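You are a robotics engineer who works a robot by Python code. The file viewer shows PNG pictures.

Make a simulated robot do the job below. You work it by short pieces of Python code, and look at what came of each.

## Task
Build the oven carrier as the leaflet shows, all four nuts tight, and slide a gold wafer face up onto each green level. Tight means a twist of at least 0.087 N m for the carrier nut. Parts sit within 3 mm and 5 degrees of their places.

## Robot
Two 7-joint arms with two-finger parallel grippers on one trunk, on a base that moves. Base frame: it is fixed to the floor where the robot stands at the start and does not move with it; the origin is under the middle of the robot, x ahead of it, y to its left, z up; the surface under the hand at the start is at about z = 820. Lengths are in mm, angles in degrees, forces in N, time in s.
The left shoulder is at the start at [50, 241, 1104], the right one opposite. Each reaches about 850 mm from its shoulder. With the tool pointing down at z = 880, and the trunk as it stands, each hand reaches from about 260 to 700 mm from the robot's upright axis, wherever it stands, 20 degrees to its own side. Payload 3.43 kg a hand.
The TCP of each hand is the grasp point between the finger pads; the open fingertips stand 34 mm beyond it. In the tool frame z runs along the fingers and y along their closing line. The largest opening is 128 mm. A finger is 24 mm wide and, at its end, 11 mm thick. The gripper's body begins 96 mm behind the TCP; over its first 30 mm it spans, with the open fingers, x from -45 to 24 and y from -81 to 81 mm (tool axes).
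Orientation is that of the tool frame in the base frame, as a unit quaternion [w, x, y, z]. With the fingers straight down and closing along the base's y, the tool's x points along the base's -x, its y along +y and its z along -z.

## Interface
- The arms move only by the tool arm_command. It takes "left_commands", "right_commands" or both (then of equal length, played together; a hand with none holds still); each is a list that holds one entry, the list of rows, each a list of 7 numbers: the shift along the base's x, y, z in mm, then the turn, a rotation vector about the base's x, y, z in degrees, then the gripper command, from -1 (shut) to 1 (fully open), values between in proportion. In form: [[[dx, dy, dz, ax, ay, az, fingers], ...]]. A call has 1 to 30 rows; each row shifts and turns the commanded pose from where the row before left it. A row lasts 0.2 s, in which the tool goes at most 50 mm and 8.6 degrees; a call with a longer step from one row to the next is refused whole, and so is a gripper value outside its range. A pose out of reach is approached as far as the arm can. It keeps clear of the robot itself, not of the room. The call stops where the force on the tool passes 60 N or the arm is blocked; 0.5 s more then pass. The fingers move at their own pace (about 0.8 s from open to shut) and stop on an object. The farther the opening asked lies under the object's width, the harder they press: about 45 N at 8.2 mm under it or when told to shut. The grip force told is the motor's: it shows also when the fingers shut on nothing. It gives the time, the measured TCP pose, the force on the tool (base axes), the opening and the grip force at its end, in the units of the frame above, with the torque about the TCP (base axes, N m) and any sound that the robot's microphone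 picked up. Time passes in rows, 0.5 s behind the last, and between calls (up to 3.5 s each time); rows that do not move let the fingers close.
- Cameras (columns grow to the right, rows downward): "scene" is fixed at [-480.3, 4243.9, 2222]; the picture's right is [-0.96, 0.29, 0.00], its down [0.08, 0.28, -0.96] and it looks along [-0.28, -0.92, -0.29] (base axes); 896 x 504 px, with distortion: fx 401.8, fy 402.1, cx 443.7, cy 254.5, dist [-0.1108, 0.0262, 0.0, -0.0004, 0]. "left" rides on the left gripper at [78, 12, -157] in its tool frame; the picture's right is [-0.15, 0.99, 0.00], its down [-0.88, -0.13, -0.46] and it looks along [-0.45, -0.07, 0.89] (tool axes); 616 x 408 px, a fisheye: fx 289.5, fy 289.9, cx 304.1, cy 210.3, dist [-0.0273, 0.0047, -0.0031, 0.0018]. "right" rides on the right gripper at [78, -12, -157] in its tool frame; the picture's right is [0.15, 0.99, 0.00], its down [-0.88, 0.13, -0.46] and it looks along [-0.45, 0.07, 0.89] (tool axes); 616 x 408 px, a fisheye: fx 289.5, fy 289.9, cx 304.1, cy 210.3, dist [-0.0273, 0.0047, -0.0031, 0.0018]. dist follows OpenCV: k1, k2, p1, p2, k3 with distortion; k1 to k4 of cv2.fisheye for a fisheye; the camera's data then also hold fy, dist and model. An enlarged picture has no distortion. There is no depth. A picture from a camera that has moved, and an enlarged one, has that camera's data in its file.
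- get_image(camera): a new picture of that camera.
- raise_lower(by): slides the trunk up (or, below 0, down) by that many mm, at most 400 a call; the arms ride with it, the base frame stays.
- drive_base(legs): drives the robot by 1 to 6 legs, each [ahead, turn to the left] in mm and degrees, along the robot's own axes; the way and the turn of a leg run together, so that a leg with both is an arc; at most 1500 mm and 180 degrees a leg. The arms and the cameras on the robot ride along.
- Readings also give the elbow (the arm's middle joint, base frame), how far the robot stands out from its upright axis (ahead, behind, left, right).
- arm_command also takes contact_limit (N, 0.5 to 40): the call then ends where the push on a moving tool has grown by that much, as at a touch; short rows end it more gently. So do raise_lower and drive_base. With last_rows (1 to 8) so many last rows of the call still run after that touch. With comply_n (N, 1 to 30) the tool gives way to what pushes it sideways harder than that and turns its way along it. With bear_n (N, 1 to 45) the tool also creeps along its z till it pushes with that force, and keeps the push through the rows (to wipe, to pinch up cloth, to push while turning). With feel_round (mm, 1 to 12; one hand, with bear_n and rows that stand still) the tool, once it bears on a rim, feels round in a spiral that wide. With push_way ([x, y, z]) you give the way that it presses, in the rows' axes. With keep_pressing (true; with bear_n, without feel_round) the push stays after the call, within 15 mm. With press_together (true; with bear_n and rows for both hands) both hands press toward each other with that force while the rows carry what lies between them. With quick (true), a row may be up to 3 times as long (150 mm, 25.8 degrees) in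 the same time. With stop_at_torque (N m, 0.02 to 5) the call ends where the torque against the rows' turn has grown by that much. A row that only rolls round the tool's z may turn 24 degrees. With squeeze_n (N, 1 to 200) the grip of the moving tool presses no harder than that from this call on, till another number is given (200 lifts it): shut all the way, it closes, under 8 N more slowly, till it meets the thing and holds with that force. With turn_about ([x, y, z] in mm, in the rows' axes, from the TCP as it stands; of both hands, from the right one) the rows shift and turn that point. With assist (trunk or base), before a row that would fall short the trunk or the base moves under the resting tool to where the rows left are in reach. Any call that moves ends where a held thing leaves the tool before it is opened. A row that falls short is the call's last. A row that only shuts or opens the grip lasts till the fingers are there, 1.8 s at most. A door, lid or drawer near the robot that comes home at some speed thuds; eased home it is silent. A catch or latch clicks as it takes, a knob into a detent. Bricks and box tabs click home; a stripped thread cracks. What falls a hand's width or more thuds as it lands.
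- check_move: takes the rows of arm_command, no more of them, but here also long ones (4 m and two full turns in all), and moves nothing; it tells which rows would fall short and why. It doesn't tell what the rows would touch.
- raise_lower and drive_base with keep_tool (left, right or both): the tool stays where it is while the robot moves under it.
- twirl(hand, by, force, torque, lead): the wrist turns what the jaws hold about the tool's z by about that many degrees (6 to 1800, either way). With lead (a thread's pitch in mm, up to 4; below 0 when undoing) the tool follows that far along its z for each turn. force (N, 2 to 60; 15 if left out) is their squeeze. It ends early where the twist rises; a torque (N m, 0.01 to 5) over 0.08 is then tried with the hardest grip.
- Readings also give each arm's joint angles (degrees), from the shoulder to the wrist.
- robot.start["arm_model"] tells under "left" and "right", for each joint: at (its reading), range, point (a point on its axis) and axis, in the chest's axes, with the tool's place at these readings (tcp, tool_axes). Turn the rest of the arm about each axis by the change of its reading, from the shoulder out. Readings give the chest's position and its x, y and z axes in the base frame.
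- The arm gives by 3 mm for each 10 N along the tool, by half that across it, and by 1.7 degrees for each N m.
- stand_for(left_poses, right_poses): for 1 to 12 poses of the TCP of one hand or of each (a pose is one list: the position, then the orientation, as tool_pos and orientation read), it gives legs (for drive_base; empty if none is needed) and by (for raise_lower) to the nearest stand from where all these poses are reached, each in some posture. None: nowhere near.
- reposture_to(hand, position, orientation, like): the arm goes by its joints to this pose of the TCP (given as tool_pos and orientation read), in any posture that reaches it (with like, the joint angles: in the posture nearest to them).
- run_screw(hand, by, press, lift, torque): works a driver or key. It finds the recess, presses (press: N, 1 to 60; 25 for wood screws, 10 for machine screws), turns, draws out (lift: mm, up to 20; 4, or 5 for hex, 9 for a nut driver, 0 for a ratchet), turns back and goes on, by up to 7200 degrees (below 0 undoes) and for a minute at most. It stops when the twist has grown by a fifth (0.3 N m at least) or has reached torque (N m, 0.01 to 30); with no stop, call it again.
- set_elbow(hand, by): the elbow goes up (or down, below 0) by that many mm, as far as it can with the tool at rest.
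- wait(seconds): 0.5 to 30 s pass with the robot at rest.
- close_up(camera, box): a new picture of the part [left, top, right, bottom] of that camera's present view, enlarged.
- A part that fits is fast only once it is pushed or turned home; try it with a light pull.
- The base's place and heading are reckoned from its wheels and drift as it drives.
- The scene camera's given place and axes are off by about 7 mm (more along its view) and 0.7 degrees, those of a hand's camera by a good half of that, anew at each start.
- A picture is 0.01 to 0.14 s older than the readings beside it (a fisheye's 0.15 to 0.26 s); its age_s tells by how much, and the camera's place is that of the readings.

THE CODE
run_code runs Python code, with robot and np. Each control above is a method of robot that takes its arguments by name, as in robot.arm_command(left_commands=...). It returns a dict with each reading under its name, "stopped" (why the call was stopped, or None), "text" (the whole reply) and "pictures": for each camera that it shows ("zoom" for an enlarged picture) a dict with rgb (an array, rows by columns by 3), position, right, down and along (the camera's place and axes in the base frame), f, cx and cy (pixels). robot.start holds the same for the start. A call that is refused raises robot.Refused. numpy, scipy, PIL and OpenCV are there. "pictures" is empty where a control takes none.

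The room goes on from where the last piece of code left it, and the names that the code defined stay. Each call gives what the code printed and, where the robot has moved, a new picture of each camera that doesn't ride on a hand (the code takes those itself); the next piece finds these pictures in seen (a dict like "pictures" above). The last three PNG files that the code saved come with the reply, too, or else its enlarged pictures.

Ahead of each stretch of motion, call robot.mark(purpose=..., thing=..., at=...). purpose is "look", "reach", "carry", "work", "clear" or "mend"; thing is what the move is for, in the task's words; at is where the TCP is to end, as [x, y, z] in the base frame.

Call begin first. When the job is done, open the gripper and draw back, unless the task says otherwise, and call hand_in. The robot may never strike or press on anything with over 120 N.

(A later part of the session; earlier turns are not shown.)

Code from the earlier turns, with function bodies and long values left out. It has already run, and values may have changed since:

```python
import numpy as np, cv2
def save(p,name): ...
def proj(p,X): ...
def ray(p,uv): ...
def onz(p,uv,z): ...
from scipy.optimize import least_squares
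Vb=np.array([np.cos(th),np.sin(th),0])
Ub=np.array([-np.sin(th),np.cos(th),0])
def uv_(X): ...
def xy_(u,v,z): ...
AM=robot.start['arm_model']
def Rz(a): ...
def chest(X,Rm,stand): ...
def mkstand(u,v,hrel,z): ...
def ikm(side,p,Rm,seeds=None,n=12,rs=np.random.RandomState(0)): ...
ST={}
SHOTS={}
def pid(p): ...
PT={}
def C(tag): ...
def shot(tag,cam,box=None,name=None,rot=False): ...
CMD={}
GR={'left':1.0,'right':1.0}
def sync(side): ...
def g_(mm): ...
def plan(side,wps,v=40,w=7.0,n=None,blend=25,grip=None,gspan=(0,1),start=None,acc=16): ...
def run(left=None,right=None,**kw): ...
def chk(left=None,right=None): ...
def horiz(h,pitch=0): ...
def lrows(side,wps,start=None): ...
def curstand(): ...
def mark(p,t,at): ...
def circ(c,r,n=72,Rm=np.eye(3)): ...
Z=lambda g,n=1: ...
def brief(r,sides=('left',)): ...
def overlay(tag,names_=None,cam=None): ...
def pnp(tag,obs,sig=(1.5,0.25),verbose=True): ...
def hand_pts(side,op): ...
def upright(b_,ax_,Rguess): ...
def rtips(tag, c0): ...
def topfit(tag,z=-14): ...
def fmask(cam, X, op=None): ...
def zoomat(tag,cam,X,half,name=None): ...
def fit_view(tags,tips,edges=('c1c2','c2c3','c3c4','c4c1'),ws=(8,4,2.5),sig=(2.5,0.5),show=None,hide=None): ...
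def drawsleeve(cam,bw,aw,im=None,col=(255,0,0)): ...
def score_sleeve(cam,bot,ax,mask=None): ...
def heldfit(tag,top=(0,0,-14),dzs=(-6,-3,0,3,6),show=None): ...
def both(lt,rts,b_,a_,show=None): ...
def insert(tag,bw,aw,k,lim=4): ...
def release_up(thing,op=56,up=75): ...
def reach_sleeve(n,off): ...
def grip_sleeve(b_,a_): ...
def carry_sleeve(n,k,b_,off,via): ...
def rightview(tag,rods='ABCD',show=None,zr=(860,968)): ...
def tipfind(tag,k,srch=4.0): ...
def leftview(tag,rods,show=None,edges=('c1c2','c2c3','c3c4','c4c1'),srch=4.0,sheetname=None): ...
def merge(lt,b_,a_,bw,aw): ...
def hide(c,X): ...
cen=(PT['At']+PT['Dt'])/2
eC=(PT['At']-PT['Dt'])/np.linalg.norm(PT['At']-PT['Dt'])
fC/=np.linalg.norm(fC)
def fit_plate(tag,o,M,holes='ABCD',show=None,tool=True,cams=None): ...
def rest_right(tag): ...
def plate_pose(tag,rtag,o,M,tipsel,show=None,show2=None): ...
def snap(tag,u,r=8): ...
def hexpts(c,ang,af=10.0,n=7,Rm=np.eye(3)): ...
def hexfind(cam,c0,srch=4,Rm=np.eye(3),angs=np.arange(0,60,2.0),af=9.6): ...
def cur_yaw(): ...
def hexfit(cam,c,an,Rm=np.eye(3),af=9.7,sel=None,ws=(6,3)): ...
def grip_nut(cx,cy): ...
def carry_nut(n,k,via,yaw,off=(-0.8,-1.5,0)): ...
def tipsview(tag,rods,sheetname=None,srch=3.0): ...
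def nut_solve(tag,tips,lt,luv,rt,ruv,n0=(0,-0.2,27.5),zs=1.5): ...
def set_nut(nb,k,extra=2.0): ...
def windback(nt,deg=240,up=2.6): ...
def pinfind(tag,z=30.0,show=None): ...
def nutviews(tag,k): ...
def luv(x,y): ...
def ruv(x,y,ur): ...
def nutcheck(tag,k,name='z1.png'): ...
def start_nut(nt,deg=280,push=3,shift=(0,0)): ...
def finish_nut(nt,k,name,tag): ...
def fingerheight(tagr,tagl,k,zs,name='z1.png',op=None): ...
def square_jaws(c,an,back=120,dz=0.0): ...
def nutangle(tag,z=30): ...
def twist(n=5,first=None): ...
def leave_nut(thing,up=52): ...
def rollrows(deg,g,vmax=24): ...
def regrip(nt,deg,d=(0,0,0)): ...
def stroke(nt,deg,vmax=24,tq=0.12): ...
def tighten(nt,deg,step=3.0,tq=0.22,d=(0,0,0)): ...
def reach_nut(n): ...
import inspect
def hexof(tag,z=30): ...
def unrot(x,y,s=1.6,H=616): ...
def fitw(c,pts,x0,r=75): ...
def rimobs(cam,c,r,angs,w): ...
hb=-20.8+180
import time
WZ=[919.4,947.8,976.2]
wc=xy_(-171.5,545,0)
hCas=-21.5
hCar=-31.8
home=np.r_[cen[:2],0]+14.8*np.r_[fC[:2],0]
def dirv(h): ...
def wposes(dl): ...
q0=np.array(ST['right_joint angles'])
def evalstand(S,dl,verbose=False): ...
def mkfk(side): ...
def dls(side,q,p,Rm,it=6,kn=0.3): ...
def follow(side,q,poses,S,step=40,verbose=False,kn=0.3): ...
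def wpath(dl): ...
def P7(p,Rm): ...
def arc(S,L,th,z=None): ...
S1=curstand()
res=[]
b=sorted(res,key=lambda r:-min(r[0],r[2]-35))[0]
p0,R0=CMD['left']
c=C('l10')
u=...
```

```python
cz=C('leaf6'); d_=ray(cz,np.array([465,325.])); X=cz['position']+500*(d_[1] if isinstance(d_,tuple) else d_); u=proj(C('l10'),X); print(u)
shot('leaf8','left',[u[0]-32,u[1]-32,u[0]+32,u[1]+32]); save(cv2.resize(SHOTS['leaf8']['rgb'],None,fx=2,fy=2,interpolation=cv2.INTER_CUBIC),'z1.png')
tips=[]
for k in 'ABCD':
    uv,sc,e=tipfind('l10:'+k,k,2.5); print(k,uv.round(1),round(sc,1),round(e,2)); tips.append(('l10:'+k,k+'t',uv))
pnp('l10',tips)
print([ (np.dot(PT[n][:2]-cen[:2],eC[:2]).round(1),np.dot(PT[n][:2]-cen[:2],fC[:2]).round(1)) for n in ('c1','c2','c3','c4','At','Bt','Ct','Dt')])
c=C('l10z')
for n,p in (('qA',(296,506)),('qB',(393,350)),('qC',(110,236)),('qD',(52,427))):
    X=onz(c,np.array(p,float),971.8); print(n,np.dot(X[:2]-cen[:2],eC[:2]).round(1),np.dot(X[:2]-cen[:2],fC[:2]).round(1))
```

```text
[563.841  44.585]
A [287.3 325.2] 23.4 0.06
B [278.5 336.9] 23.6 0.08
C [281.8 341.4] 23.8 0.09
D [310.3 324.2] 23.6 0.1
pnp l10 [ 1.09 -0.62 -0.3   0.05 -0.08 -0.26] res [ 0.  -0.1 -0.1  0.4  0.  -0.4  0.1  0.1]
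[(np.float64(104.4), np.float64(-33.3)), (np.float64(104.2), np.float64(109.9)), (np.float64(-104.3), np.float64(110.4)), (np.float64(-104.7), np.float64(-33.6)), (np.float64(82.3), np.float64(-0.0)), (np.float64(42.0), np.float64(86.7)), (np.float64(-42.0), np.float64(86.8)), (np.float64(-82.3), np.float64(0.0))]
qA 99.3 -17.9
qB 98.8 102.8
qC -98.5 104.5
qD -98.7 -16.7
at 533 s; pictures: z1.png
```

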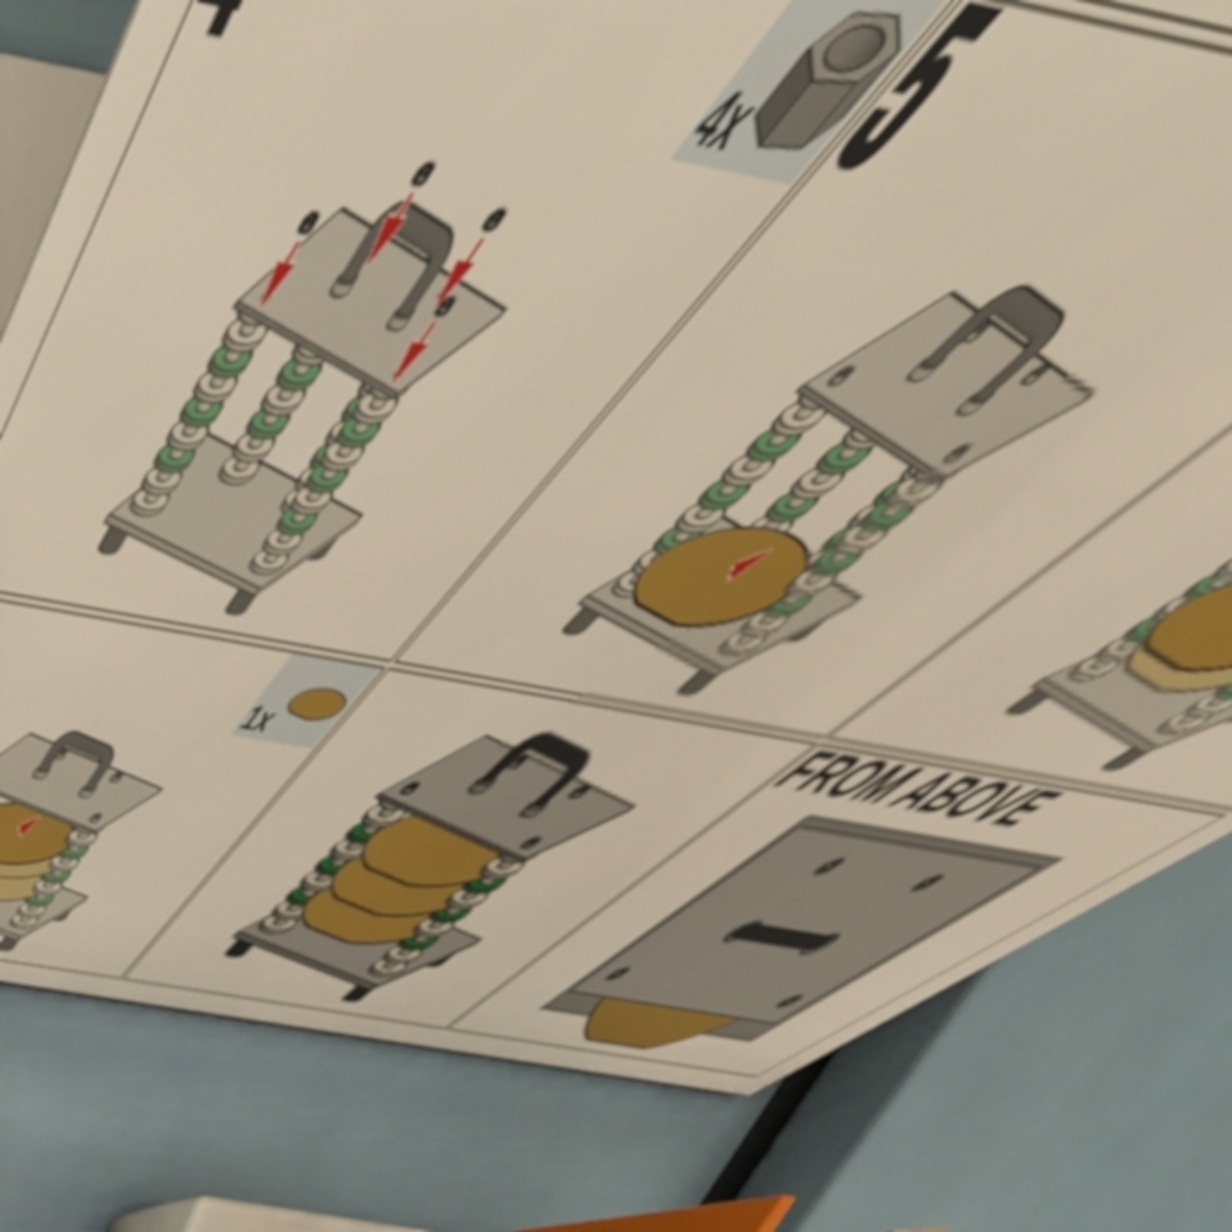

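```python
def rectify(tag,src,dst,ext,s=4):
    H=cv2.findHomography(np.array(dst,float),np.array(src,float))[0]
    e=np.arange(ext[0],ext[1],1/s); f=np.arange(ext[3],ext[2],-1/s); EE,FF=np.meshgrid(e,f); P=np.stack([EE,FF,1+0*EE],-1)@H.T
    return cv2.remap(SHOTS[tag]['rgb'],(P[...,0]/P[...,2]).astype(np.float32),(P[...,1]/P[...,2]).astype(np.float32),cv2.INTER_CUBIC)
NUTS=[(82.3,0),(42,86.75),(-42,86.75),(-82.3,0)]
a=rectify('leaf8',[((x-0.5)/2,(y-0.5)/2) for x,y in [(789.5,1001.5),(928,882.5),(829,866),(617.5,974.5)]],NUTS,(-115,115,-75,120),3.4)
k=616/800; b=rectify('leaf5',[(x*k,y*k) for x,y in [(170,482),(96,520),(196,599),(337,620)]],NUTS,(-115,115,-75,120),3.4)
for im in (a,b):
    for p in circ([0,14.5,0],75,120): cv2.circle(im,(int(round((p[0]+115)*3.4)),int(round((120-p[1])*3.4))),1,(255,0,0),-1)
save(np.hstack([a,b]),'z1.png')
ims=[]
c=C('cas_r2')
for z in WZ:
    e=np.arange(-85,85,1/3.); f=np.arange(30,-85,-1/3.); EE,FF=np.meshgrid(e,f); X=np.r_[wc[:2],z]-EE[...,None]*Ub+FF[...,None]*Vb; uv=proj(c,X).astype(np.float32)
    im=cv2.remap(c['rgb'],uv[...,0],uv[...,1],cv2.INTER_CUBIC); im=(255*(im/255.)**0.6).astype(np.uint8)
    for p in circ([0,0,0],75,90): cv2.circle(im,(int(round((p[0]+85)*3)),int(round((30-p[1])*3))),0,(0,255,255),-1)
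    ims.append(im)
save(np.hstack(ims),'z2.png')
```

```text
at 533 s; pictures: z1.png, z2.png
```

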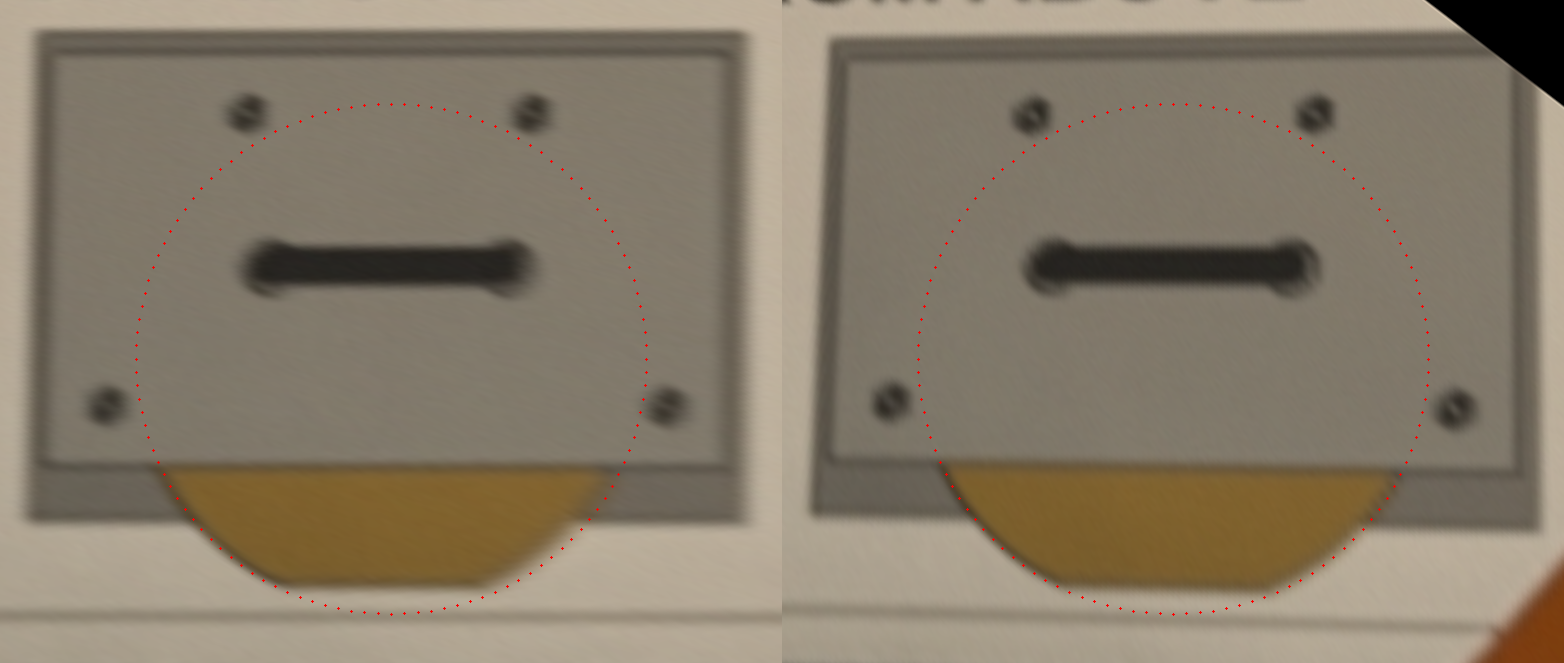

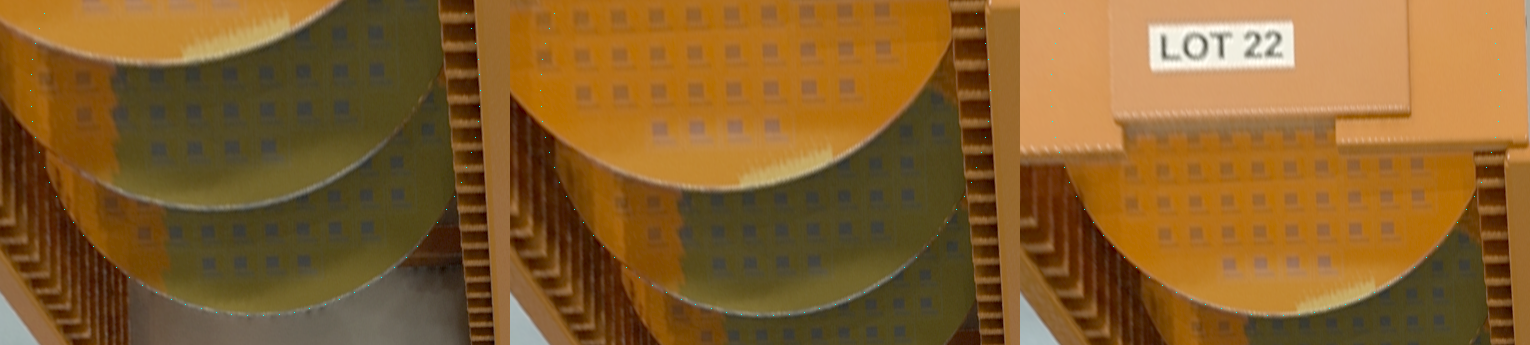

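```python
pL=xy_(-160,372,1000); RL=horiz(-20.8+9)
rows=plan('right',[(pL,RL)],v=22,w=4,acc=8,grip=g_(16),gspan=(0,0.8))+Z(g_(16),2); print(len(rows))
r=chk(right=rows); follow('right',q0,[(pL,RL)],curstand(),verbose=True)
if 'every row is in reach' in r['text']:
    mark('reach','gold wafer',pL); r=run(right=rows,squeeze_n=200)
    shot('w1','right'); u=proj(C('w1'),np.r_[wc[:2],955]); shot('w1z','right',[u[0]-80,u[1]-80,u[0]+80,u[1]+80])
    u=proj(C('w1'),np.r_[(wc+70*Vb)[:2],955]); shot('w1y','right',[u[0]-45,u[1]-45,u[0]+45,u[1]+45])
    save(np.hstack([cv2.resize(np.ascontiguousarray(np.rot90(SHOTS[k]['rgb'],-1)),(800,800),interpolation=cv2.INTER_CUBIC) for k in('w1z','w1y')]),'z1.png')
```

```text
9
every row is in reach
[-160.  372. 1000.] [-31.  41.  24. 115. -48.  33.   6.] 0.0 elbow [ -63. -130.  998.] wrist(chest) [ 249. -464. -203.]
right t 534.8 pos [ 291.6 -282.3  998.8] err [ 0.7 -0.6 -1.2] [-0.22  0.14  0.55] F [-0.27, -0.1, 0.21] M [0.0, 0.02, -0.01] open 15.7 gf 0.1 q [-32.2, 42.9, 23.6, 114.6, -44.6, 32.3, 2.6]
at 535 s; pictures: scene, z1.png
```

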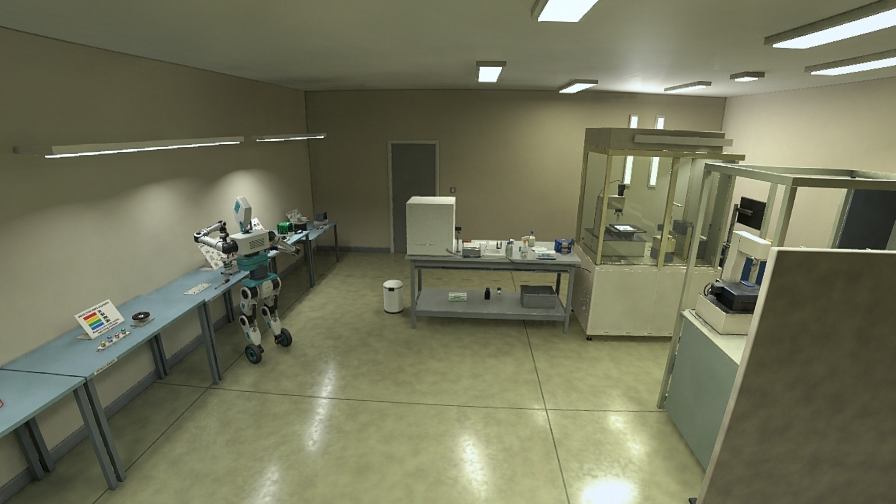

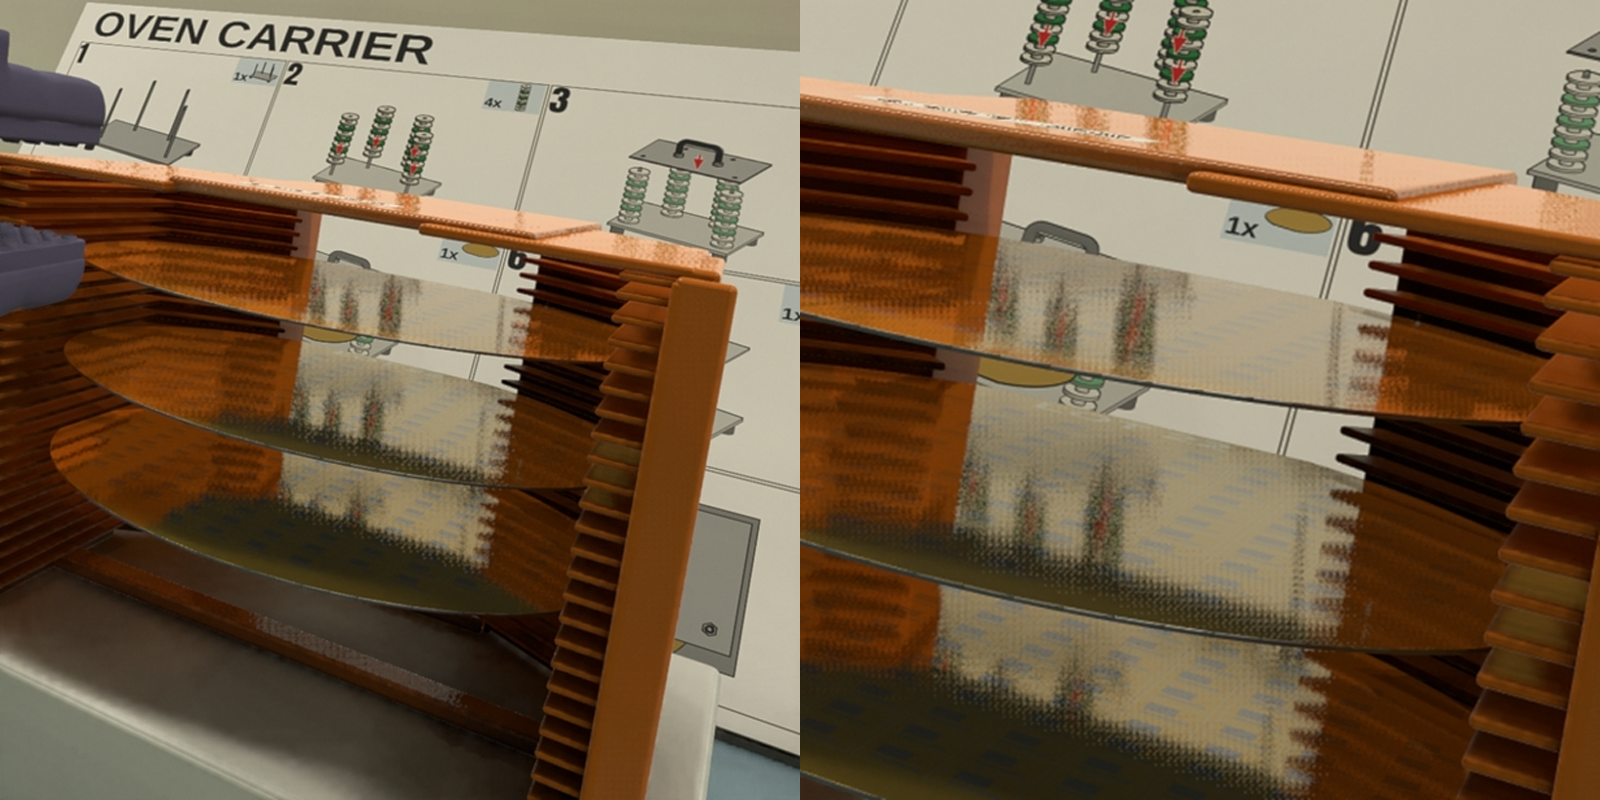

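```python
def fitwafer(cams,c0,angs,ws=(6,3,2),r=75,free=(0,1,2)):
    c=np.array(c0,float); free=list(free)
    for w in ws:
        O=[(cc,*rimobs(cc,c,r,angs,w)) for cc in cams]
        def f(x):
            d=np.zeros(3); d[free]=x; return np.concatenate([((proj(cc,c+d+r*D_)-q)*nn).sum(1) for cc,D_,q,nn in O]+[x/5.0])
        s=least_squares(f,np.zeros(len(free)),loss='cauchy',f_scale=0.5); c[free]+=s.x
    return c,np.median(np.abs(s.fun)),len(s.fun)
cz=C('w1z'); cy=C('w1y'); ims=[]
for z in WZ[::-1]:
    c1,e,n=fitwafer([cz,cy],np.r_[wc[:2],z],hb+np.linspace(-105,35,70),ws=(8,4,2)); print(uv_(c1).round(2),round(e,2),n)
    if z>930:
        e=np.arange(-80,80,1/5.); f=np.arange(95,30,-1/5.); EE,FF=np.meshgrid(e,f); X=c1-EE[...,None]*Ub+FF[...,None]*Vb; uv=proj(cy,X).astype(np.float32)
        im=cv2.remap(cy['rgb'],uv[...,0],uv[...,1],cv2.INTER_CUBIC); im=(255*(im/255.)**0.7).astype(np.uint8)
        im2=im.copy()
        for p in circ([0,0,0],75,120): cv2.circle(im2,(int(round((p[0]+80)*5)),int(round((95-p[1])*5))),1,(0,255,255),-1)
        ims.append(np.hstack([im,im2]))
save(np.vstack(ims),'z1.png')
```

```text
[-168.1   552.98  975.32] 0.3 65
[-150.47  585.7   936.62] 0.45 68
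[-169.59  552.57  915.08] 0.25 75
at 535 s; pictures: z1.png
```

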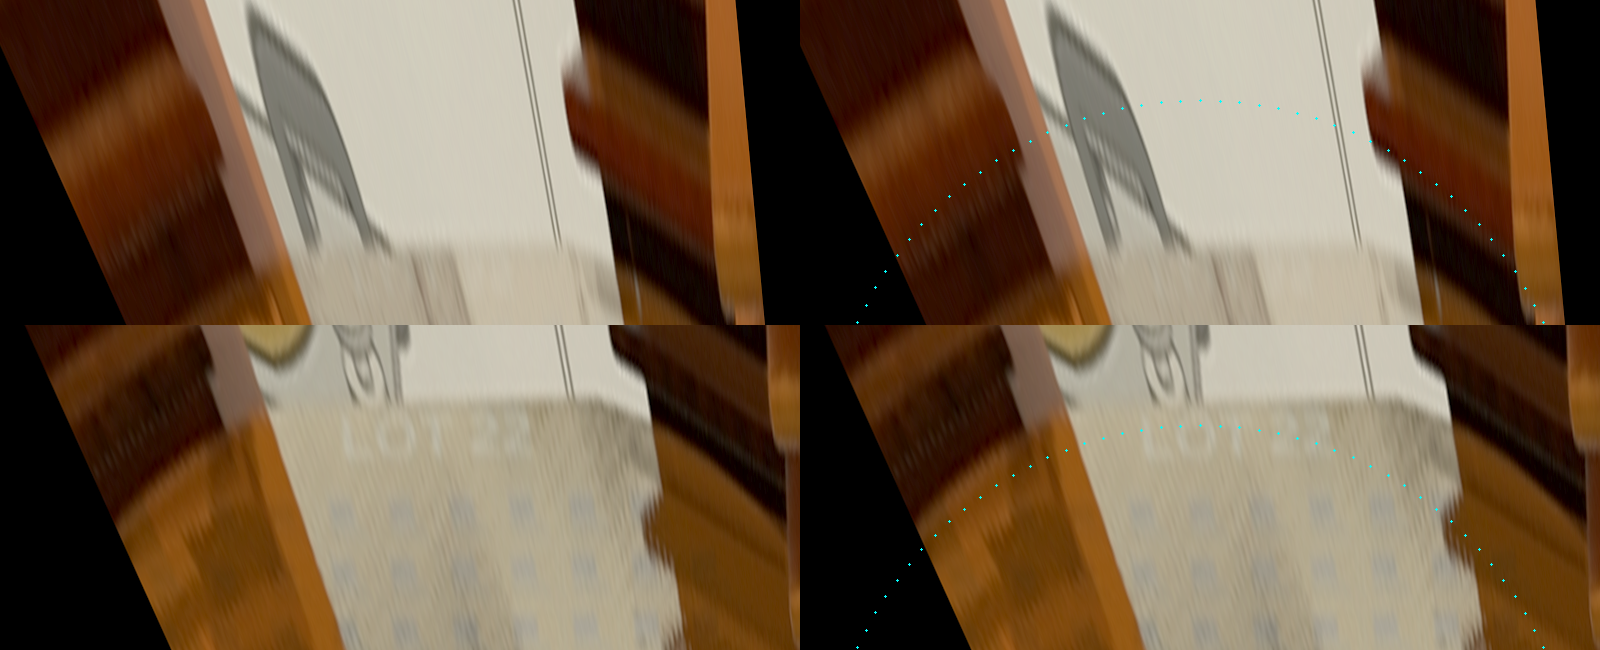

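```python
def hleft(h,pitch=0): return horiz(h,pitch)@np.diag([-1.,-1,1])
DC,DK=0.,9.; LR=75-18+34; LL=69.3/np.cos(np.radians(DK))-16+34
def Rpose(c,ax,back=0): return (np.array(c,float)-(LR+back)*dirv(ax+DC),horiz(ax+DC))
def Lpose(c,ax,back=0): return (np.array(c,float)-(LL+back)*dirv(ax+DK),hleft(ax+DK))
def paths(H,hR):
    R_=[];L_=[]; axH=-20.8+hR-DC
    for zc,zk in ((WZ[0],880),(WZ[2],940)):
        c=np.r_[wc[:2],zc]; k=np.r_[home[:2],zk]
        R_+=[Rpose(c,hCas,45),Rpose(c,hCas),Rpose(c-155*dirv(hCas),hCas),Rpose(H,axH),Rpose(H,axH,50)]
        L_+=[Lpose(H,axH-180,45),Lpose(H,axH-180),Lpose(k-110*dirv(hCar),hCar),Lpose(k,hCar),Lpose(k,hCar,60)]
    return R_,L_
qr=np.array(ST['right_joint angles']); ql=np.array(ST['left_joint angles']); print(AM['left']['range'],ql)
S=mkstand(80,-230,0,1160); H=xy_(30,230,960); R_,L_=paths(H,85)
print(follow('right',qr,R_,S,kn=0.2,verbose=True)); print(follow('left',ql,L_,S,kn=0.2,verbose=True))
a,b=chest(*L_[0],S)
for o in ikm('left',a,b): print(o[0].round(0),round(o[1],1),round(o[2]))
```

```text
[[-66.0, 170.0], [-23.0, 147.0], [-147.0, 147.0], [2.0, 144.0], [-164.0, 164.0], [-115.0, 115.0], [-172.0, 172.0]] [ 106.3   20.6  -81.4   99.8  108.  -101.2  -58.3]
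[-170.  409.  919.] [ 19.  35. -37.  99. -47. -36.  -5.] 0.0 elbow [-331.  -79.  920.] wrist(chest) [ 403. -247. -241.]
[-170.  454.  919.] [ 26.  31. -38.  88. -47. -32.  -4.] 0.0 elbow [-311.  -46.  923.] wrist(chest) [ 448. -247. -241.]
[-168.  299.  919.] [  1.  44. -35. 119. -53. -45.  -2.] 0.0 elbow [-367. -160.  928.] wrist(chest) [ 293. -246. -241.]
[-61. 222. 960.] [ 17.  39. -16.  92. -51.  72.   9.] 0.0 elbow [-353.  -92.  932.] wrist(chest) [ 431. -376. -200.]
[-110.  218.  960.] [ 15.  44. -13.  88. -45.  77.   5.] 0.0 elbow [-374. -102.  948.] wrist(chest) [ 427. -426. -200.]
[-170.  409.  976.] [ 37.  48. -57. 106. -35. -49.   1.] 0.0 elbow [-380.  -39.  991.] wrist(chest) [ 403. -247. -184.]
[-170.  454.  976.] [ 41.  43. -56.  96. -34. -43.   0.] 0.0 elbow [-359.  -14.  988.] wrist(chest) [ 448. -247. -184.]
[-168.  299.  976.] [ 22.  58. -54. 128. -41. -60.   2.] 0.0 elbow [-416. -103.  999.] wrist(chest) [ 293. -246. -184.]
[-61. 222. 960.] [  78.   61. -111.   92. -163.  -57.  142.] 11.6 elbow [-424.  -20. 1117.] wrist(chest) [ 432. -376. -200.]
[-110.  218.  960.] [  83.   64. -119.   88. -163.  -65.  141.] 3.7 elbow [-433.  -33. 1133.] wrist(chest) [ 427. -426. -200.]
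(np.float64(-12.427969160056962), np.float64(0.7143950579438219), np.float64(88.44169314832546), np.float64(582.4795690390713))
[163. 221. 960.] [  23.   41.  -30.   95.  133.  -60. -171.] 8.7 elbow [517. -72. 944.] wrist(chest) [ 434.  318. -200.]
[118. 224. 960.] [  22.   32.  -27.   96.  122.  -60. -167.] 0.0 elbow [477. -63. 918.] wrist(chest) [ 437.  273. -200.]
[151. 283. 880.] [ -19.  -22.  -11.  107.    4.   -1. -123.] 23.9 elbow [ 201. -257.  884.] wrist(chest) [ 273.   97. -292.]
[130. 391. 880.] [   3.  -22.   -0.   87.   -6.   -1. -116.] 67.8 elbow [ 205. -144.  874.] wrist(chest) [ 386.  111. -301.]
[132. 331. 880.] [ -10.  -22.   -7.   98.  -10.   -1. -111.] 49.5 elbow [ 203. -208.  874.] wrist(chest) [ 321.   98. -301.]
[163. 221. 960.] [ 67.  57. -96.  95.   7.  48. -33.] 0.0 elbow [ 569.   -9. 1085.] wrist(chest) [ 434.  318. -200.]
[118. 224. 960.] [ 65.  51. -93.  96.   6.  42. -31.] 0.0 elbow [ 551.    9. 1070.] wrist(chest) [ 437.  273. -200.]
[151. 283. 940.] [-17. -21. -19. 117. -44. -16. -73.] 0.0 elbow [ 203. -245.  880.] wrist(chest) [ 277.   79. -220.]
[130. 391. 940.] [  6. -22. -13.  95. -51. -18. -61.] 0.7 elbow [ 201. -133.  878.] wrist(chest) [ 385.   59. -220.]
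[132. 331. 940.] [ -5. -18. -21. 107. -55. -21. -57.] 0.0 elbow [ 218. -186.  867.] wrist(chest) [ 325.   61. -220.]
(np.float64(-67.75532599501405), np.float64(0.8517910248452664), np.float64(87.2030469836656), np.float64(597.9209155960991))
[ 19.  35. -21.  95. -56.  66.  11.] 0.0 49
[ 26.  45. -37.  95. -41.  57.   2.] 0.0 49
[ 36.  51. -52.  95. -27.  52.  -7.] 0.0 49
[  91.   51. -130.   95. -147.  -53.  129.] 0.0 17
[ 109.   48. -132.   99. -164.  -42. -172.] 138.4 0
[ 105.  -18.  147.   97.  -71. -115.  110.] 27.6 0
[-66. 113.  48. 121. 164. -24. 172.] 111.5 0
[ 63.   6. 147.   2. 124. 115. -28.] 114.3 0
at 535 s; pictures: none, as the robot has not moved
```

```python
def asnow(p,Rm,S):
    a,b=chest(p,Rm,S); x,y,h,z=curstand(); return Rz(h)@a+[x,y,z],Rz(h)@b
def test(side,poses,S,show=True):
    rows=lrows(side,[asnow(p,Rm,S) for p,Rm in poses])
    r=robot.check_move(**{side+'_commands':[rows]}); t=r['text'].replace('\n',' | ')
    if show: print(side,t[:420])
    return 'every row is in reach' in t
for u,v,h,z in ((40,-240,0,1203),(90,-240,0,1203),(140,-240,0,1203),(90,-240,0,1140),(140,-240,-10,1203)):
    S=mkstand(u,v,h,z); H=xy_(min(u,60)-20,230,960); R_,L_=paths(H,85+h); print((u,v,h,z)); test('right',R_,S); test('left',L_,S)
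```

```text
(40, -240, 0, 1203)
right every row is in reach
left left hand would fall short: row 3 (row 3: the arm would meet the robot's body; short by 21.0 mm and 16.0 degrees; another posture of the arm reaches the last pose; with assist the robot looks for a place from which the rows are in reach)
(90, -240, 0, 1203)
right every row is in reach
left left hand would fall short: row 3 (row 3: the arm would meet the robot's body; short by 29.0 mm and 25.0 degrees; another posture of the arm reaches the last pose; with assist the robot looks for a place from which the rows are in reach)
(140, -240, 0, 1203)
right every row is in reach
left left hand would fall short: row 3 (row 3: the arm would meet the robot's body; short by 38.0 mm and 31.0 degrees; another posture of the arm reaches the last pose; with assist the robot looks for a place from which the rows are in reach)
(90, -240, 0, 1140)
right every row is in reach
left every row is in reach
(140, -240, -10, 1203)
right every row is in reach
left left hand would fall short: row 3 (row 3: the arm would meet the robot's body; short by 29.0 mm and 30.0 degrees; another posture of the arm reaches the last pose; with assist the robot looks for a place from which the rows are in reach)
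at 535 s; pictures: scene
```

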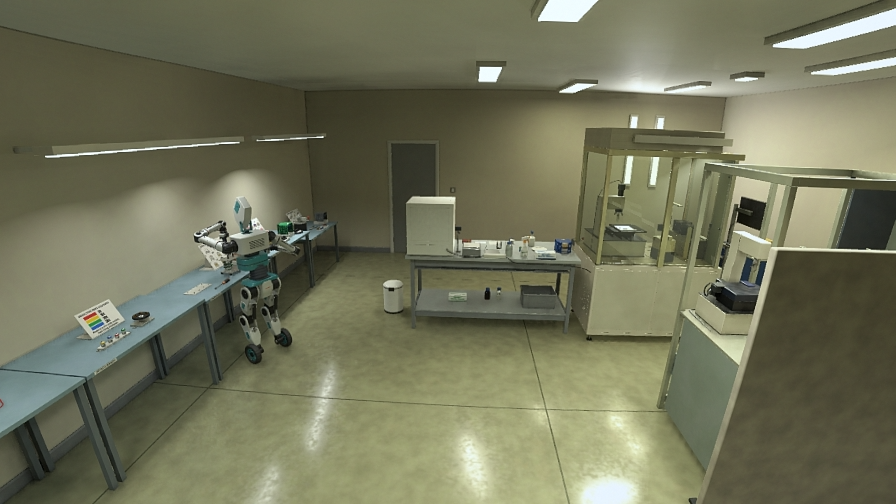

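```python
def paths(H,hR):
    R_=[];L_=[]; axH=-20.8+hR-DC
    for zc,zk in zip(WZ,(880,910,940)):
        c=np.r_[wc[:2],zc]; k=np.r_[home[:2],zk]
        R_+=[Rpose(c,hCas,45),Rpose(c,hCas),Rpose(c-155*dirv(hCas),hCas),Rpose(H,axH),Rpose(H,axH,50)]
        L_+=[Lpose(H,axH-180,45),Lpose(H,axH-180),Lpose(k-110*dirv(hCar),hCar),Lpose(k,hCar),Lpose(k,hCar,60)]
    return R_,L_
t0=time.time()
for z in (1150,1100):
  for v in (-230,-290):
    out=[]
    for u in (60,120,180,240):
        S=mkstand(u,v,0,z); H=xy_(30,230,950); R_,L_=paths(H,85); out.append((u,int(test('right',R_,S,False)),int(test('left',L_,S,False))))
    print(z,v,out,round(time.time()-t0))
```

```text
1150 -230 [(60, 1, 1), (120, 1, 1), (180, 1, 1), (240, 1, 1)] 5
1150 -290 [(60, 1, 1), (120, 1, 1), (180, 1, 1), (240, 1, 0)] 13
1100 -230 [(60, 1, 1), (120, 1, 1), (180, 1, 1), (240, 1, 1)] 22
1100 -290 [(60, 1, 1), (120, 1, 1), (180, 1, 1), (240, 1, 1)] 32
at 535 s; pictures: scene
```

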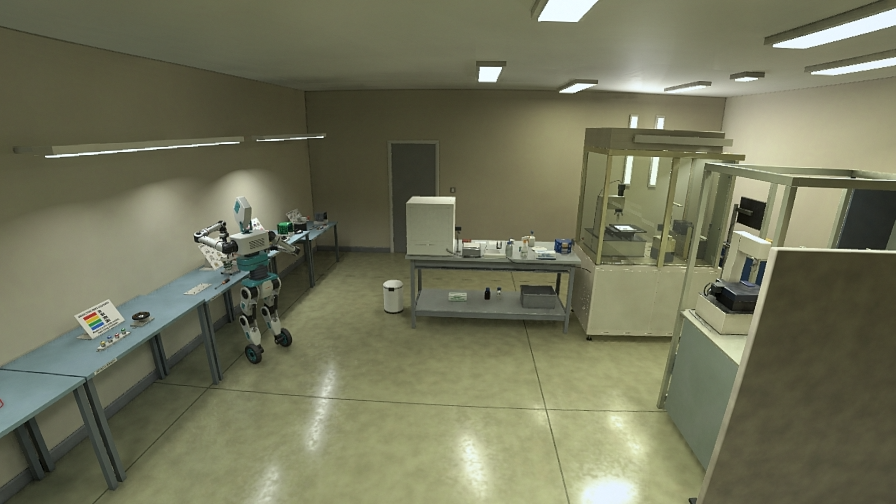

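```python
from scipy.optimize import minimize
S1=curstand(); HP={}
for s_,op in (('right',16),('left',22)):
    p,Rm=CMD[s_]; Wp=p+hand_pts(s_,op)@Rm.T; HP[s_]=(Wp-[S1[0],S1[1],0])@Rz(S1[2])
def sim(legs,n=8):
    S=S1; out=[S]
    for L,th in legs:
        for i in range(n): S=arc(S,L/n,th/n); out.append(S)
    return out
def cl(S):
    Wp=HP['right'][::3]@Rz(S[2]).T+[S[0],S[1],0]; d=Wp[:,:2]-cen[:2]; e,f=d@eC[:2],d@fC[:2]
    d1=np.hypot(np.maximum(np.abs(e)-100,0),np.maximum(-18-f,0)).min(); u,v=Wp@Ub,Wp@Vb
    d2=np.hypot(np.maximum(np.abs(u+171)-92,0),np.maximum(468-v,0)).min(); return min(d1,d2)
def solve(tu,tv,th,n=3):
    def fin(x):
        S=sim(x.reshape(-1,2),1)[-1]; u=uv_([S[0],S[1],0]); return np.array([u[0]-tu,u[1]-tv,S[2]+20.8-th])
    best=None
    for x0 in ([-200,40,-100,30,-100,-46],[-150,20,-60,50,-220,-46]):
        s=minimize(lambda x:np.sum(np.hypot(x[::2],5.0*x[1::2]))/100,np.array(x0[:2*n] if n==3 else [-220,70,-200,-46],float),constraints=[{'type':'eq','fun':fin},{'type':'ineq','fun':lambda x:np.array([cl(S) for S in sim(x.reshape(-1,2),5)[1:]])-45}],method='SLSQP',options={'maxiter':80})
        if best is None or (s.success and s.fun<best.fun): best=s
    print((tu,tv,th),best.success,round(best.fun,2),best.x.reshape(-1,2).round(0).tolist(),'clear',round(min(cl(S) for S in sim(best.x.reshape(-1,2),12))))
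    return best.x.reshape(-1,2)
for T_ in ((190,-250,0),(230,-240,0),(190,-240,8),(270,-230,0)): solve(*T_)
for S_ in ((190,-250,0,1120),(230,-240,0,1120),(190,-240,8,1120),(270,-230,0,1120),(310,-230,0,1110),(230,-210,8,1120)):
    S=mkstand(*S_); R_,L_=paths(xy_(60,230,950),85); print(S_,int(test('right',R_,S,False)),int(test('left',L_,S,False)))
```

```text
(190, -250, 0) False 6.96 [[-200.0, 40.0], [-167.0, 25.0], [-31.0, -41.0]] clear 0
(230, -240, 0) False 6.95 [[-200.0, 40.0], [-167.0, 25.0], [-31.0, -41.0]] clear 0
(190, -240, 8) False 6.95 [[-200.0, 40.0], [-167.0, 25.0], [-31.0, -41.0]] clear 0
(270, -230, 0) False 6.95 [[-200.0, 40.0], [-167.0, 25.0], [-31.0, -41.0]] clear 0
(190, -250, 0, 1120) 1 1
(230, -240, 0, 1120) 1 1
(190, -240, 8, 1120) 1 1
(270, -230, 0, 1120) 1 0
(310, -230, 0, 1110) 1 0
(230, -210, 8, 1120) 1 0
at 535 s; pictures: scene
```

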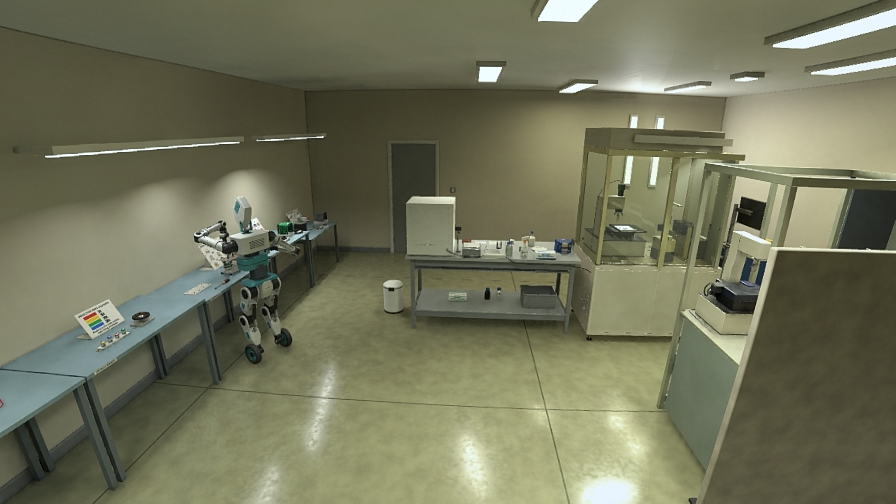

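```python
def fin3(x,L1,t1,L3):
    L2,t2=x; t3=24.1-t1-t2; S=sim([(L1,t1),(L2,t2),(L3,t3)],1)[-1]; return uv_([S[0],S[1],0])[:2]-[170,-250]
res=[]
for L1 in (-160,-200,-240,-280):
    for t1 in (10,20,30,40,50):
        for L3 in (-60,-120,-180,-240,-300):
            s=least_squares(fin3,[-100,50],args=(L1,t1,L3))
            if np.abs(s.fun).max()<2 and s.x[0]<=0:
                legs=[(L1,t1),tuple(s.x.round()),(L3,round(24.1-t1-s.x[1]))]; c_=min(cl(S) for S in sim(legs,8))
                res.append((round(sum(np.hypot(a,5*b) for a,b in legs)),round(c_),[(float(a),float(b)) for a,b in legs]))
for r_ in sorted([r for r in res if r[1]>=40])[:8]: print(r_)
```

```text
(1538, 41, [(-200.0, 10.0), (-288.0, 134.0), (-60.0, -120.0)])
(1589, 42, [(-240.0, 20.0), (-249.0, 130.0), (-60.0, -126.0)])
(1654, 45, [(-280.0, 30.0), (-210.0, 127.0), (-60.0, -133.0)])
(1736, 46, [(-240.0, 10.0), (-300.0, 150.0), (-60.0, -136.0)])
(1805, 49, [(-280.0, 20.0), (-262.0, 148.0), (-60.0, -144.0)])
(1958, 53, [(-280.0, 10.0), (-326.0, 168.0), (-60.0, -154.0)])
at 535 s; pictures: none, as the robot has not moved
```

```python
def fin3(x,L1,t1,L3,tgt=(175,-250)):
    L2,t2=x; t3=24.1-t1-t2; S=sim([(L1,t1),(L2,t2),(L3,t3)],1)[-1]; return uv_([S[0],S[1],0])[:2]-tgt
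pR,RR=CMD['right']; res=[]
for L1 in (-60,-100,-140,-180):
    for t1 in (40,50,60,70):
        for L3 in (0,-60,-120):
            s=least_squares(fin3,[-100,0],args=(L1,t1,L3))
            if np.abs(s.fun).max()<2 and s.x[0]<=0:
                legs=[(float(L1),float(t1)),tuple(map(float,s.x.round())),(float(L3),float(round(24.1-t1-s.x[1])))]
                res.append((round(sum(np.hypot(a,5*b) for a,b in legs)),legs))
for cst,legs in sorted(res)[:40:3]:
    SS=sim(legs,5)[1:]; poses=[asnow(pR,RR,S) for S in SS]
    a=follow('right',qr,poses,curstand(),kn=0.2); r=robot.check_move(right_commands=[lrows('right',poses)])
    print(cst,legs,np.round(a),r['text'][:110].replace('\n',' '))
```

```text
705 [(-60.0, 50.0), (-215.0, 12.0), (-120.0, -38.0)] [ 14.  18. 101. 168.] every row is in reach
716 [(-100.0, 60.0), (-179.0, 1.0), (-120.0, -37.0)] [ 11.  20. 102. 171.] every row is in reach
728 [(-140.0, 60.0), (-202.0, 2.0), (-60.0, -37.0)] [ 14.  12. 103. 171.] every row is in reach
733 [(-100.0, 50.0), (-239.0, 15.0), (-60.0, -41.0)] [ 16.   9. 102. 171.] every row is in reach
736 [(-100.0, 50.0), (-182.0, 20.0), (-120.0, -46.0)] [ 11.  21. 102. 159.] every row is in reach
743 [(-140.0, 70.0), (-202.0, -21.0), (-60.0, -25.0)] [  7.  29. 100. 172.] every row is in reach
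747 [(-60.0, 40.0), (-277.0, 28.0), (-60.0, -44.0)] [ 14.   3. 102. 189.] every row is in reach
751 [(-100.0, 70.0), (-239.0, -27.0), (-60.0, -19.0)] [  4.  31.  97. 179.] every row is in reach
756 [(-100.0, 70.0), (-297.0, -36.0), (0.0, -9.0)] [  4.  31.  97. 180.] every row is in reach
766 [(-60.0, 70.0), (-276.0, -32.0), (-60.0, -14.0)] [  2.  31.  93. 187.] right hand would fall short: row 6, 7, 8, 9, 10, 11, 12, 13, 14, 15 (row 6: the arm would meet the robot's bod
771 [(-60.0, 40.0), (-335.0, 25.0), (0.0, -41.0)] [ 14.   1. 102. 184.] every row is in reach
785 [(-140.0, 50.0), (-264.0, 18.0), (0.0, -44.0)] [ 14.   4. 101. 191.] every row is in reach
804 [(-140.0, 50.0), (-151.0, 30.0), (-120.0, -56.0)] [  7.  22. 102. 164.] every row is in reach
859 [(-180.0, 50.0), (-235.0, 29.0), (0.0, -55.0)] [ 13.   3. 102. 189.] every row is in reach
at 535 s; pictures: scene
```

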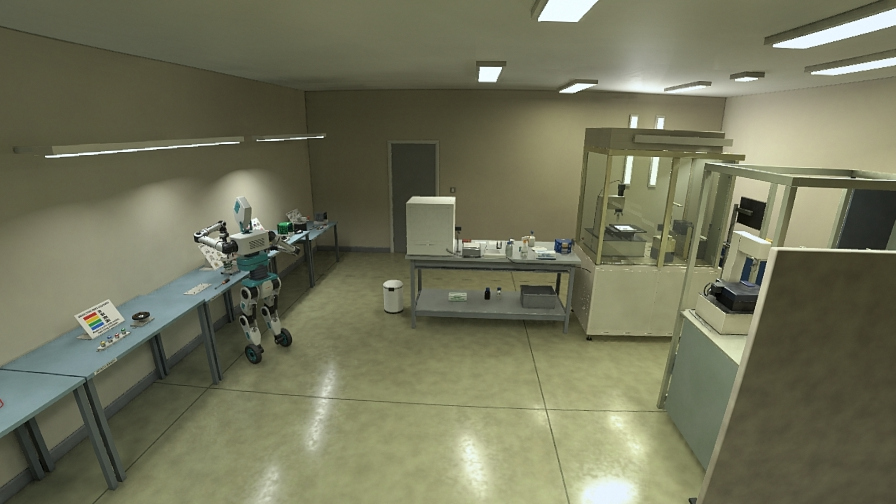

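```python
legs=[[-100.0,50.0],[-239.0,15.0],[-60.0,-41.0]]
Sx=sim([tuple(l) for l in legs],1)[-1]; print('aim',Sx,uv_([Sx[0],Sx[1],0]))
mark('reach','gold wafer',CMD['right'][0])
r=robot.drive_base(legs=legs,keep_tool='right'); brief(r,('right',)); print(r['text'][:1500]); S2=curstand(); print(S2,uv_([S2[0],S2[1],0]))
```

```text
aim (np.float64(-171.27862375288117), np.float64(252.69065561752564), -20.9, 1203.3) [ 175.399 -249.848    0.   ]
right t 553.5 pos [ 286.4 -281.8 1001.1] err [-4.5 -0.1  1.1] [ 0.2   0.27 -0.31] F [0.3, 0.7, -1.0] M [0.01, 0.03, -0.02] open 15.7 gf 0.1 q [10.3, 50.6, -21.3, 102.2, -32.9, -14.0, -6.4]
clock: 553.5
left_tool_pos: [210.5, 155.9, 1118.3]
left_orientation: [-0.002, 0.988, 0.157, 0.0]
left_ft_force: [-0.2, 0.9, -0.1]
left_moment: [0.02, -0.02, -0.01]
left_opening: 22.0
left_grip_force: 0.0
left_joint angles: [107.2, 20.7, -82.1, 99.8, 108.5, -100.8, -59.0]
left_elbow: [262.2, 440.8, 1293.9]
right_tool_pos: [286.4, -281.8, 1001.1]
right_orientation: [0.444, -0.445, 0.552, -0.548]
right_ft_force: [0.3, 0.7, -1.0]
right_moment: [0.01, 0.03, -0.02]
right_opening: 15.7
right_grip_force: 0.1
right_joint angles: [10.3, 50.6, -21.3, 102.2, -32.9, -14.0, -6.4]
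right_elbow: [-242.9, -226.8, 1004.9]
trunk travel left (down, up): [-373.0, 28.0]
robot x, y, heading: [-170.4, 256.5, -21.2]
stands out: [656.0, 280.0, 389.0, 549.0]
chest position: [-171.1, 255.9, 1202.6]
chest axes: [[0.9328, -0.3605, 0.0], [0.3605, 0.9328, 0.0], [0.0, 0.0, 1.0]]
(-170.4, 256.5, -21.2, 1202.6) [ 179.273 -250.379    0.   ]
at 554 s; pictures: scene
```

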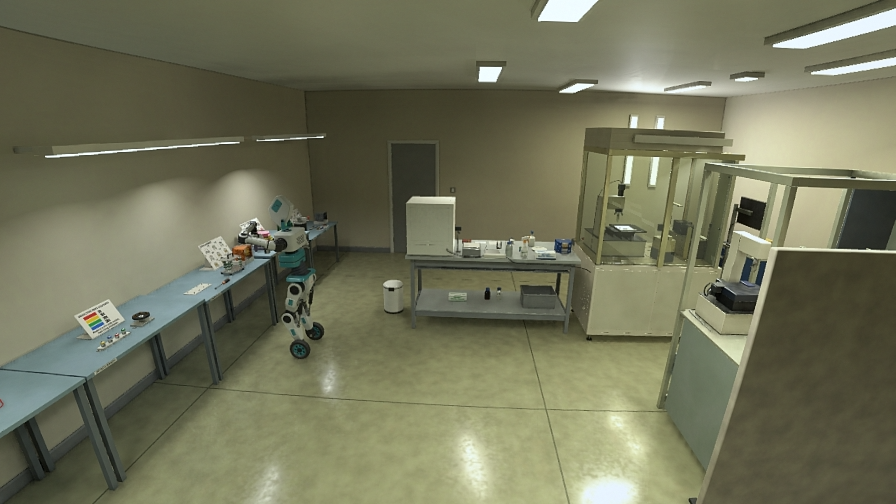

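```python
CUR=2; sync('left'); sync('right'); print(CMD); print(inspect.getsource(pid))
shot('x1','left'); shot('x1r','right')
for n,(e,f) in {'qA':(99,-17.3),'qB':(98.7,103.6),'qC':(-98.7,103.6),'qD':(-98.7,-17.3)}.items(): PT[n]=np.r_[cen[:2]+e*eC[:2]+f*fC[:2],971.8]
# top plate corners from the calibrated view
c=C('l10z')
save(np.hstack([overlay('x1',['c1','c2','c3','c4','qA','qB','qC','qD']),overlay('x1r',['c1','c2','c3','c4','qA','qB','qC','qD'])]),'z1.png')
u=proj(C('x1'),np.r_[cen[:2]+30*fC[:2],910]); shot('x1z','left',[u[0]-70,u[1]-70,u[0]+70,u[1]+70])
u=proj(C('x1r'),np.r_[wc[:2],945]); shot('x1rz','right',[u[0]-80,u[1]-80,u[0]+80,u[1]+80])
save(np.hstack([overlay('x1z',['c1','c2','c3','c4','qA','qB','qC','qD','At','Bt','Ct','Dt']),np.rot90(SHOTS['x1rz']['rgb'],-1)]),'z2.png')
```

```text
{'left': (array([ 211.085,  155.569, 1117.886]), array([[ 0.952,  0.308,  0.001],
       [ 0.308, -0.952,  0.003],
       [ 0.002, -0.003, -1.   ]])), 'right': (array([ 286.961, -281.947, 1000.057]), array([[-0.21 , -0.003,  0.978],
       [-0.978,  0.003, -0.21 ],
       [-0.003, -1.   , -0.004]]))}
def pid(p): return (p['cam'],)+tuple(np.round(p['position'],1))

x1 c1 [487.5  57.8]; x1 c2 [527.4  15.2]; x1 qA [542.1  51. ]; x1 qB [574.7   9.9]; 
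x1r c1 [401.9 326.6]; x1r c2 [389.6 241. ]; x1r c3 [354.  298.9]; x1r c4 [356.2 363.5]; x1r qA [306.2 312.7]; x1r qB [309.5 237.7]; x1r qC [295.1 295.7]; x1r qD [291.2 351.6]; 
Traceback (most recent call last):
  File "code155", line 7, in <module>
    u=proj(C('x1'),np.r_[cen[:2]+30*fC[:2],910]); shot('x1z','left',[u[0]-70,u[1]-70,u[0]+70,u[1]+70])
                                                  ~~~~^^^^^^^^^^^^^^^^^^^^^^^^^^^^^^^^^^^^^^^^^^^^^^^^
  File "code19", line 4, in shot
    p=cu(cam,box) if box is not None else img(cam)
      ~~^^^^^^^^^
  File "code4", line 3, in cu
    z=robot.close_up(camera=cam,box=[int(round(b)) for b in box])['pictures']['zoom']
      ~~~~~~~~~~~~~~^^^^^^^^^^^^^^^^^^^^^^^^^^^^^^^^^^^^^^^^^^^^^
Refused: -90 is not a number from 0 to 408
at 554 s; pictures: z1.png
```

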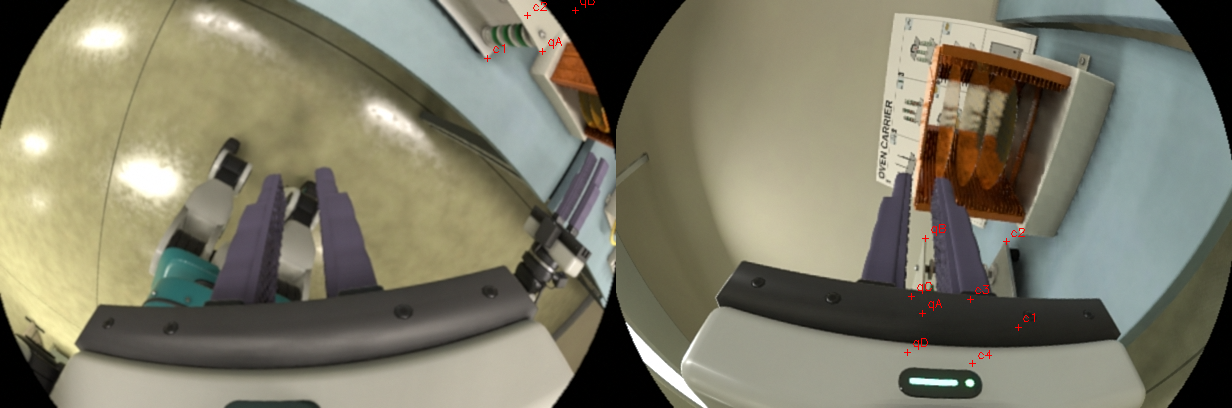

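```python
def zoom(tag,base,X,r,cam=None):
    cam=cam or SHOTS[base]['cam']; u=proj(C(base),X); x0=int(np.clip(u[0]-r,0,616-2*r)); y0=int(np.clip(u[1]-r,0,408-2*r)); return shot(tag,cam,[x0,y0,x0+2*r,y0+2*r])
zoom('x1rz','x1r',np.r_[wc[:2],945],80); zoom('x1z','x1',PT['Af'],55)
def wout(r=75,flat=69.3,ax=0.,n=180):
    """outline of a wafer about its centre; the flat's outward normal has the heading ax"""
    a=np.linspace(0,2*np.pi,n,endpoint=False)+np.pi/n; P=np.stack([r*np.cos(a),r*np.sin(a),0*a],1); T=np.stack([-np.sin(a),np.cos(a),0*a],1); m=P[:,0]>flat
    P[m,0]=flat; T[m]=[0,1,0]; return P@Rz(ax).T,T@Rz(ax).T,np.degrees(a)
def draww(cam,cs,ax,im=None,Rm=np.eye(3),n=90,col=(0,255,255)):
    im=cam['rgb'].copy() if im is None else im
    for c in cs:
        for u in proj(cam,np.array(c)+wout(ax=ax,n=n)[0]@Rm.T): cv2.circle(im,(int(round(u[0])),int(round(u[1]))),0,col,-1)
    return im
up=lambda im,s=800,k=-1:cv2.resize(np.ascontiguousarray(np.rot90(im,k)),(s,s),interpolation=cv2.INTER_CUBIC)
cs=[np.r_[wc[:2],z] for z in WZ]
save(np.hstack([up(draww(C(t),cs,hCas)) for t in ('w1z','x1rz')]),'z1.png'); save(up(overlay('x1z',['c1','c2','qA','qB','At','Bt']),k=0),'z2.png')
```

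```text
x1z At [364.6 385.3]; x1z Bt [545.8 124.4]; x1z c1 [162.2 504.5]; x1z c2 [324.2 350.4]; x1z qA [330.6 440.6]; x1z qB [587.9 217. ];
at 554 s; pictures: z1.png, z2.png
```

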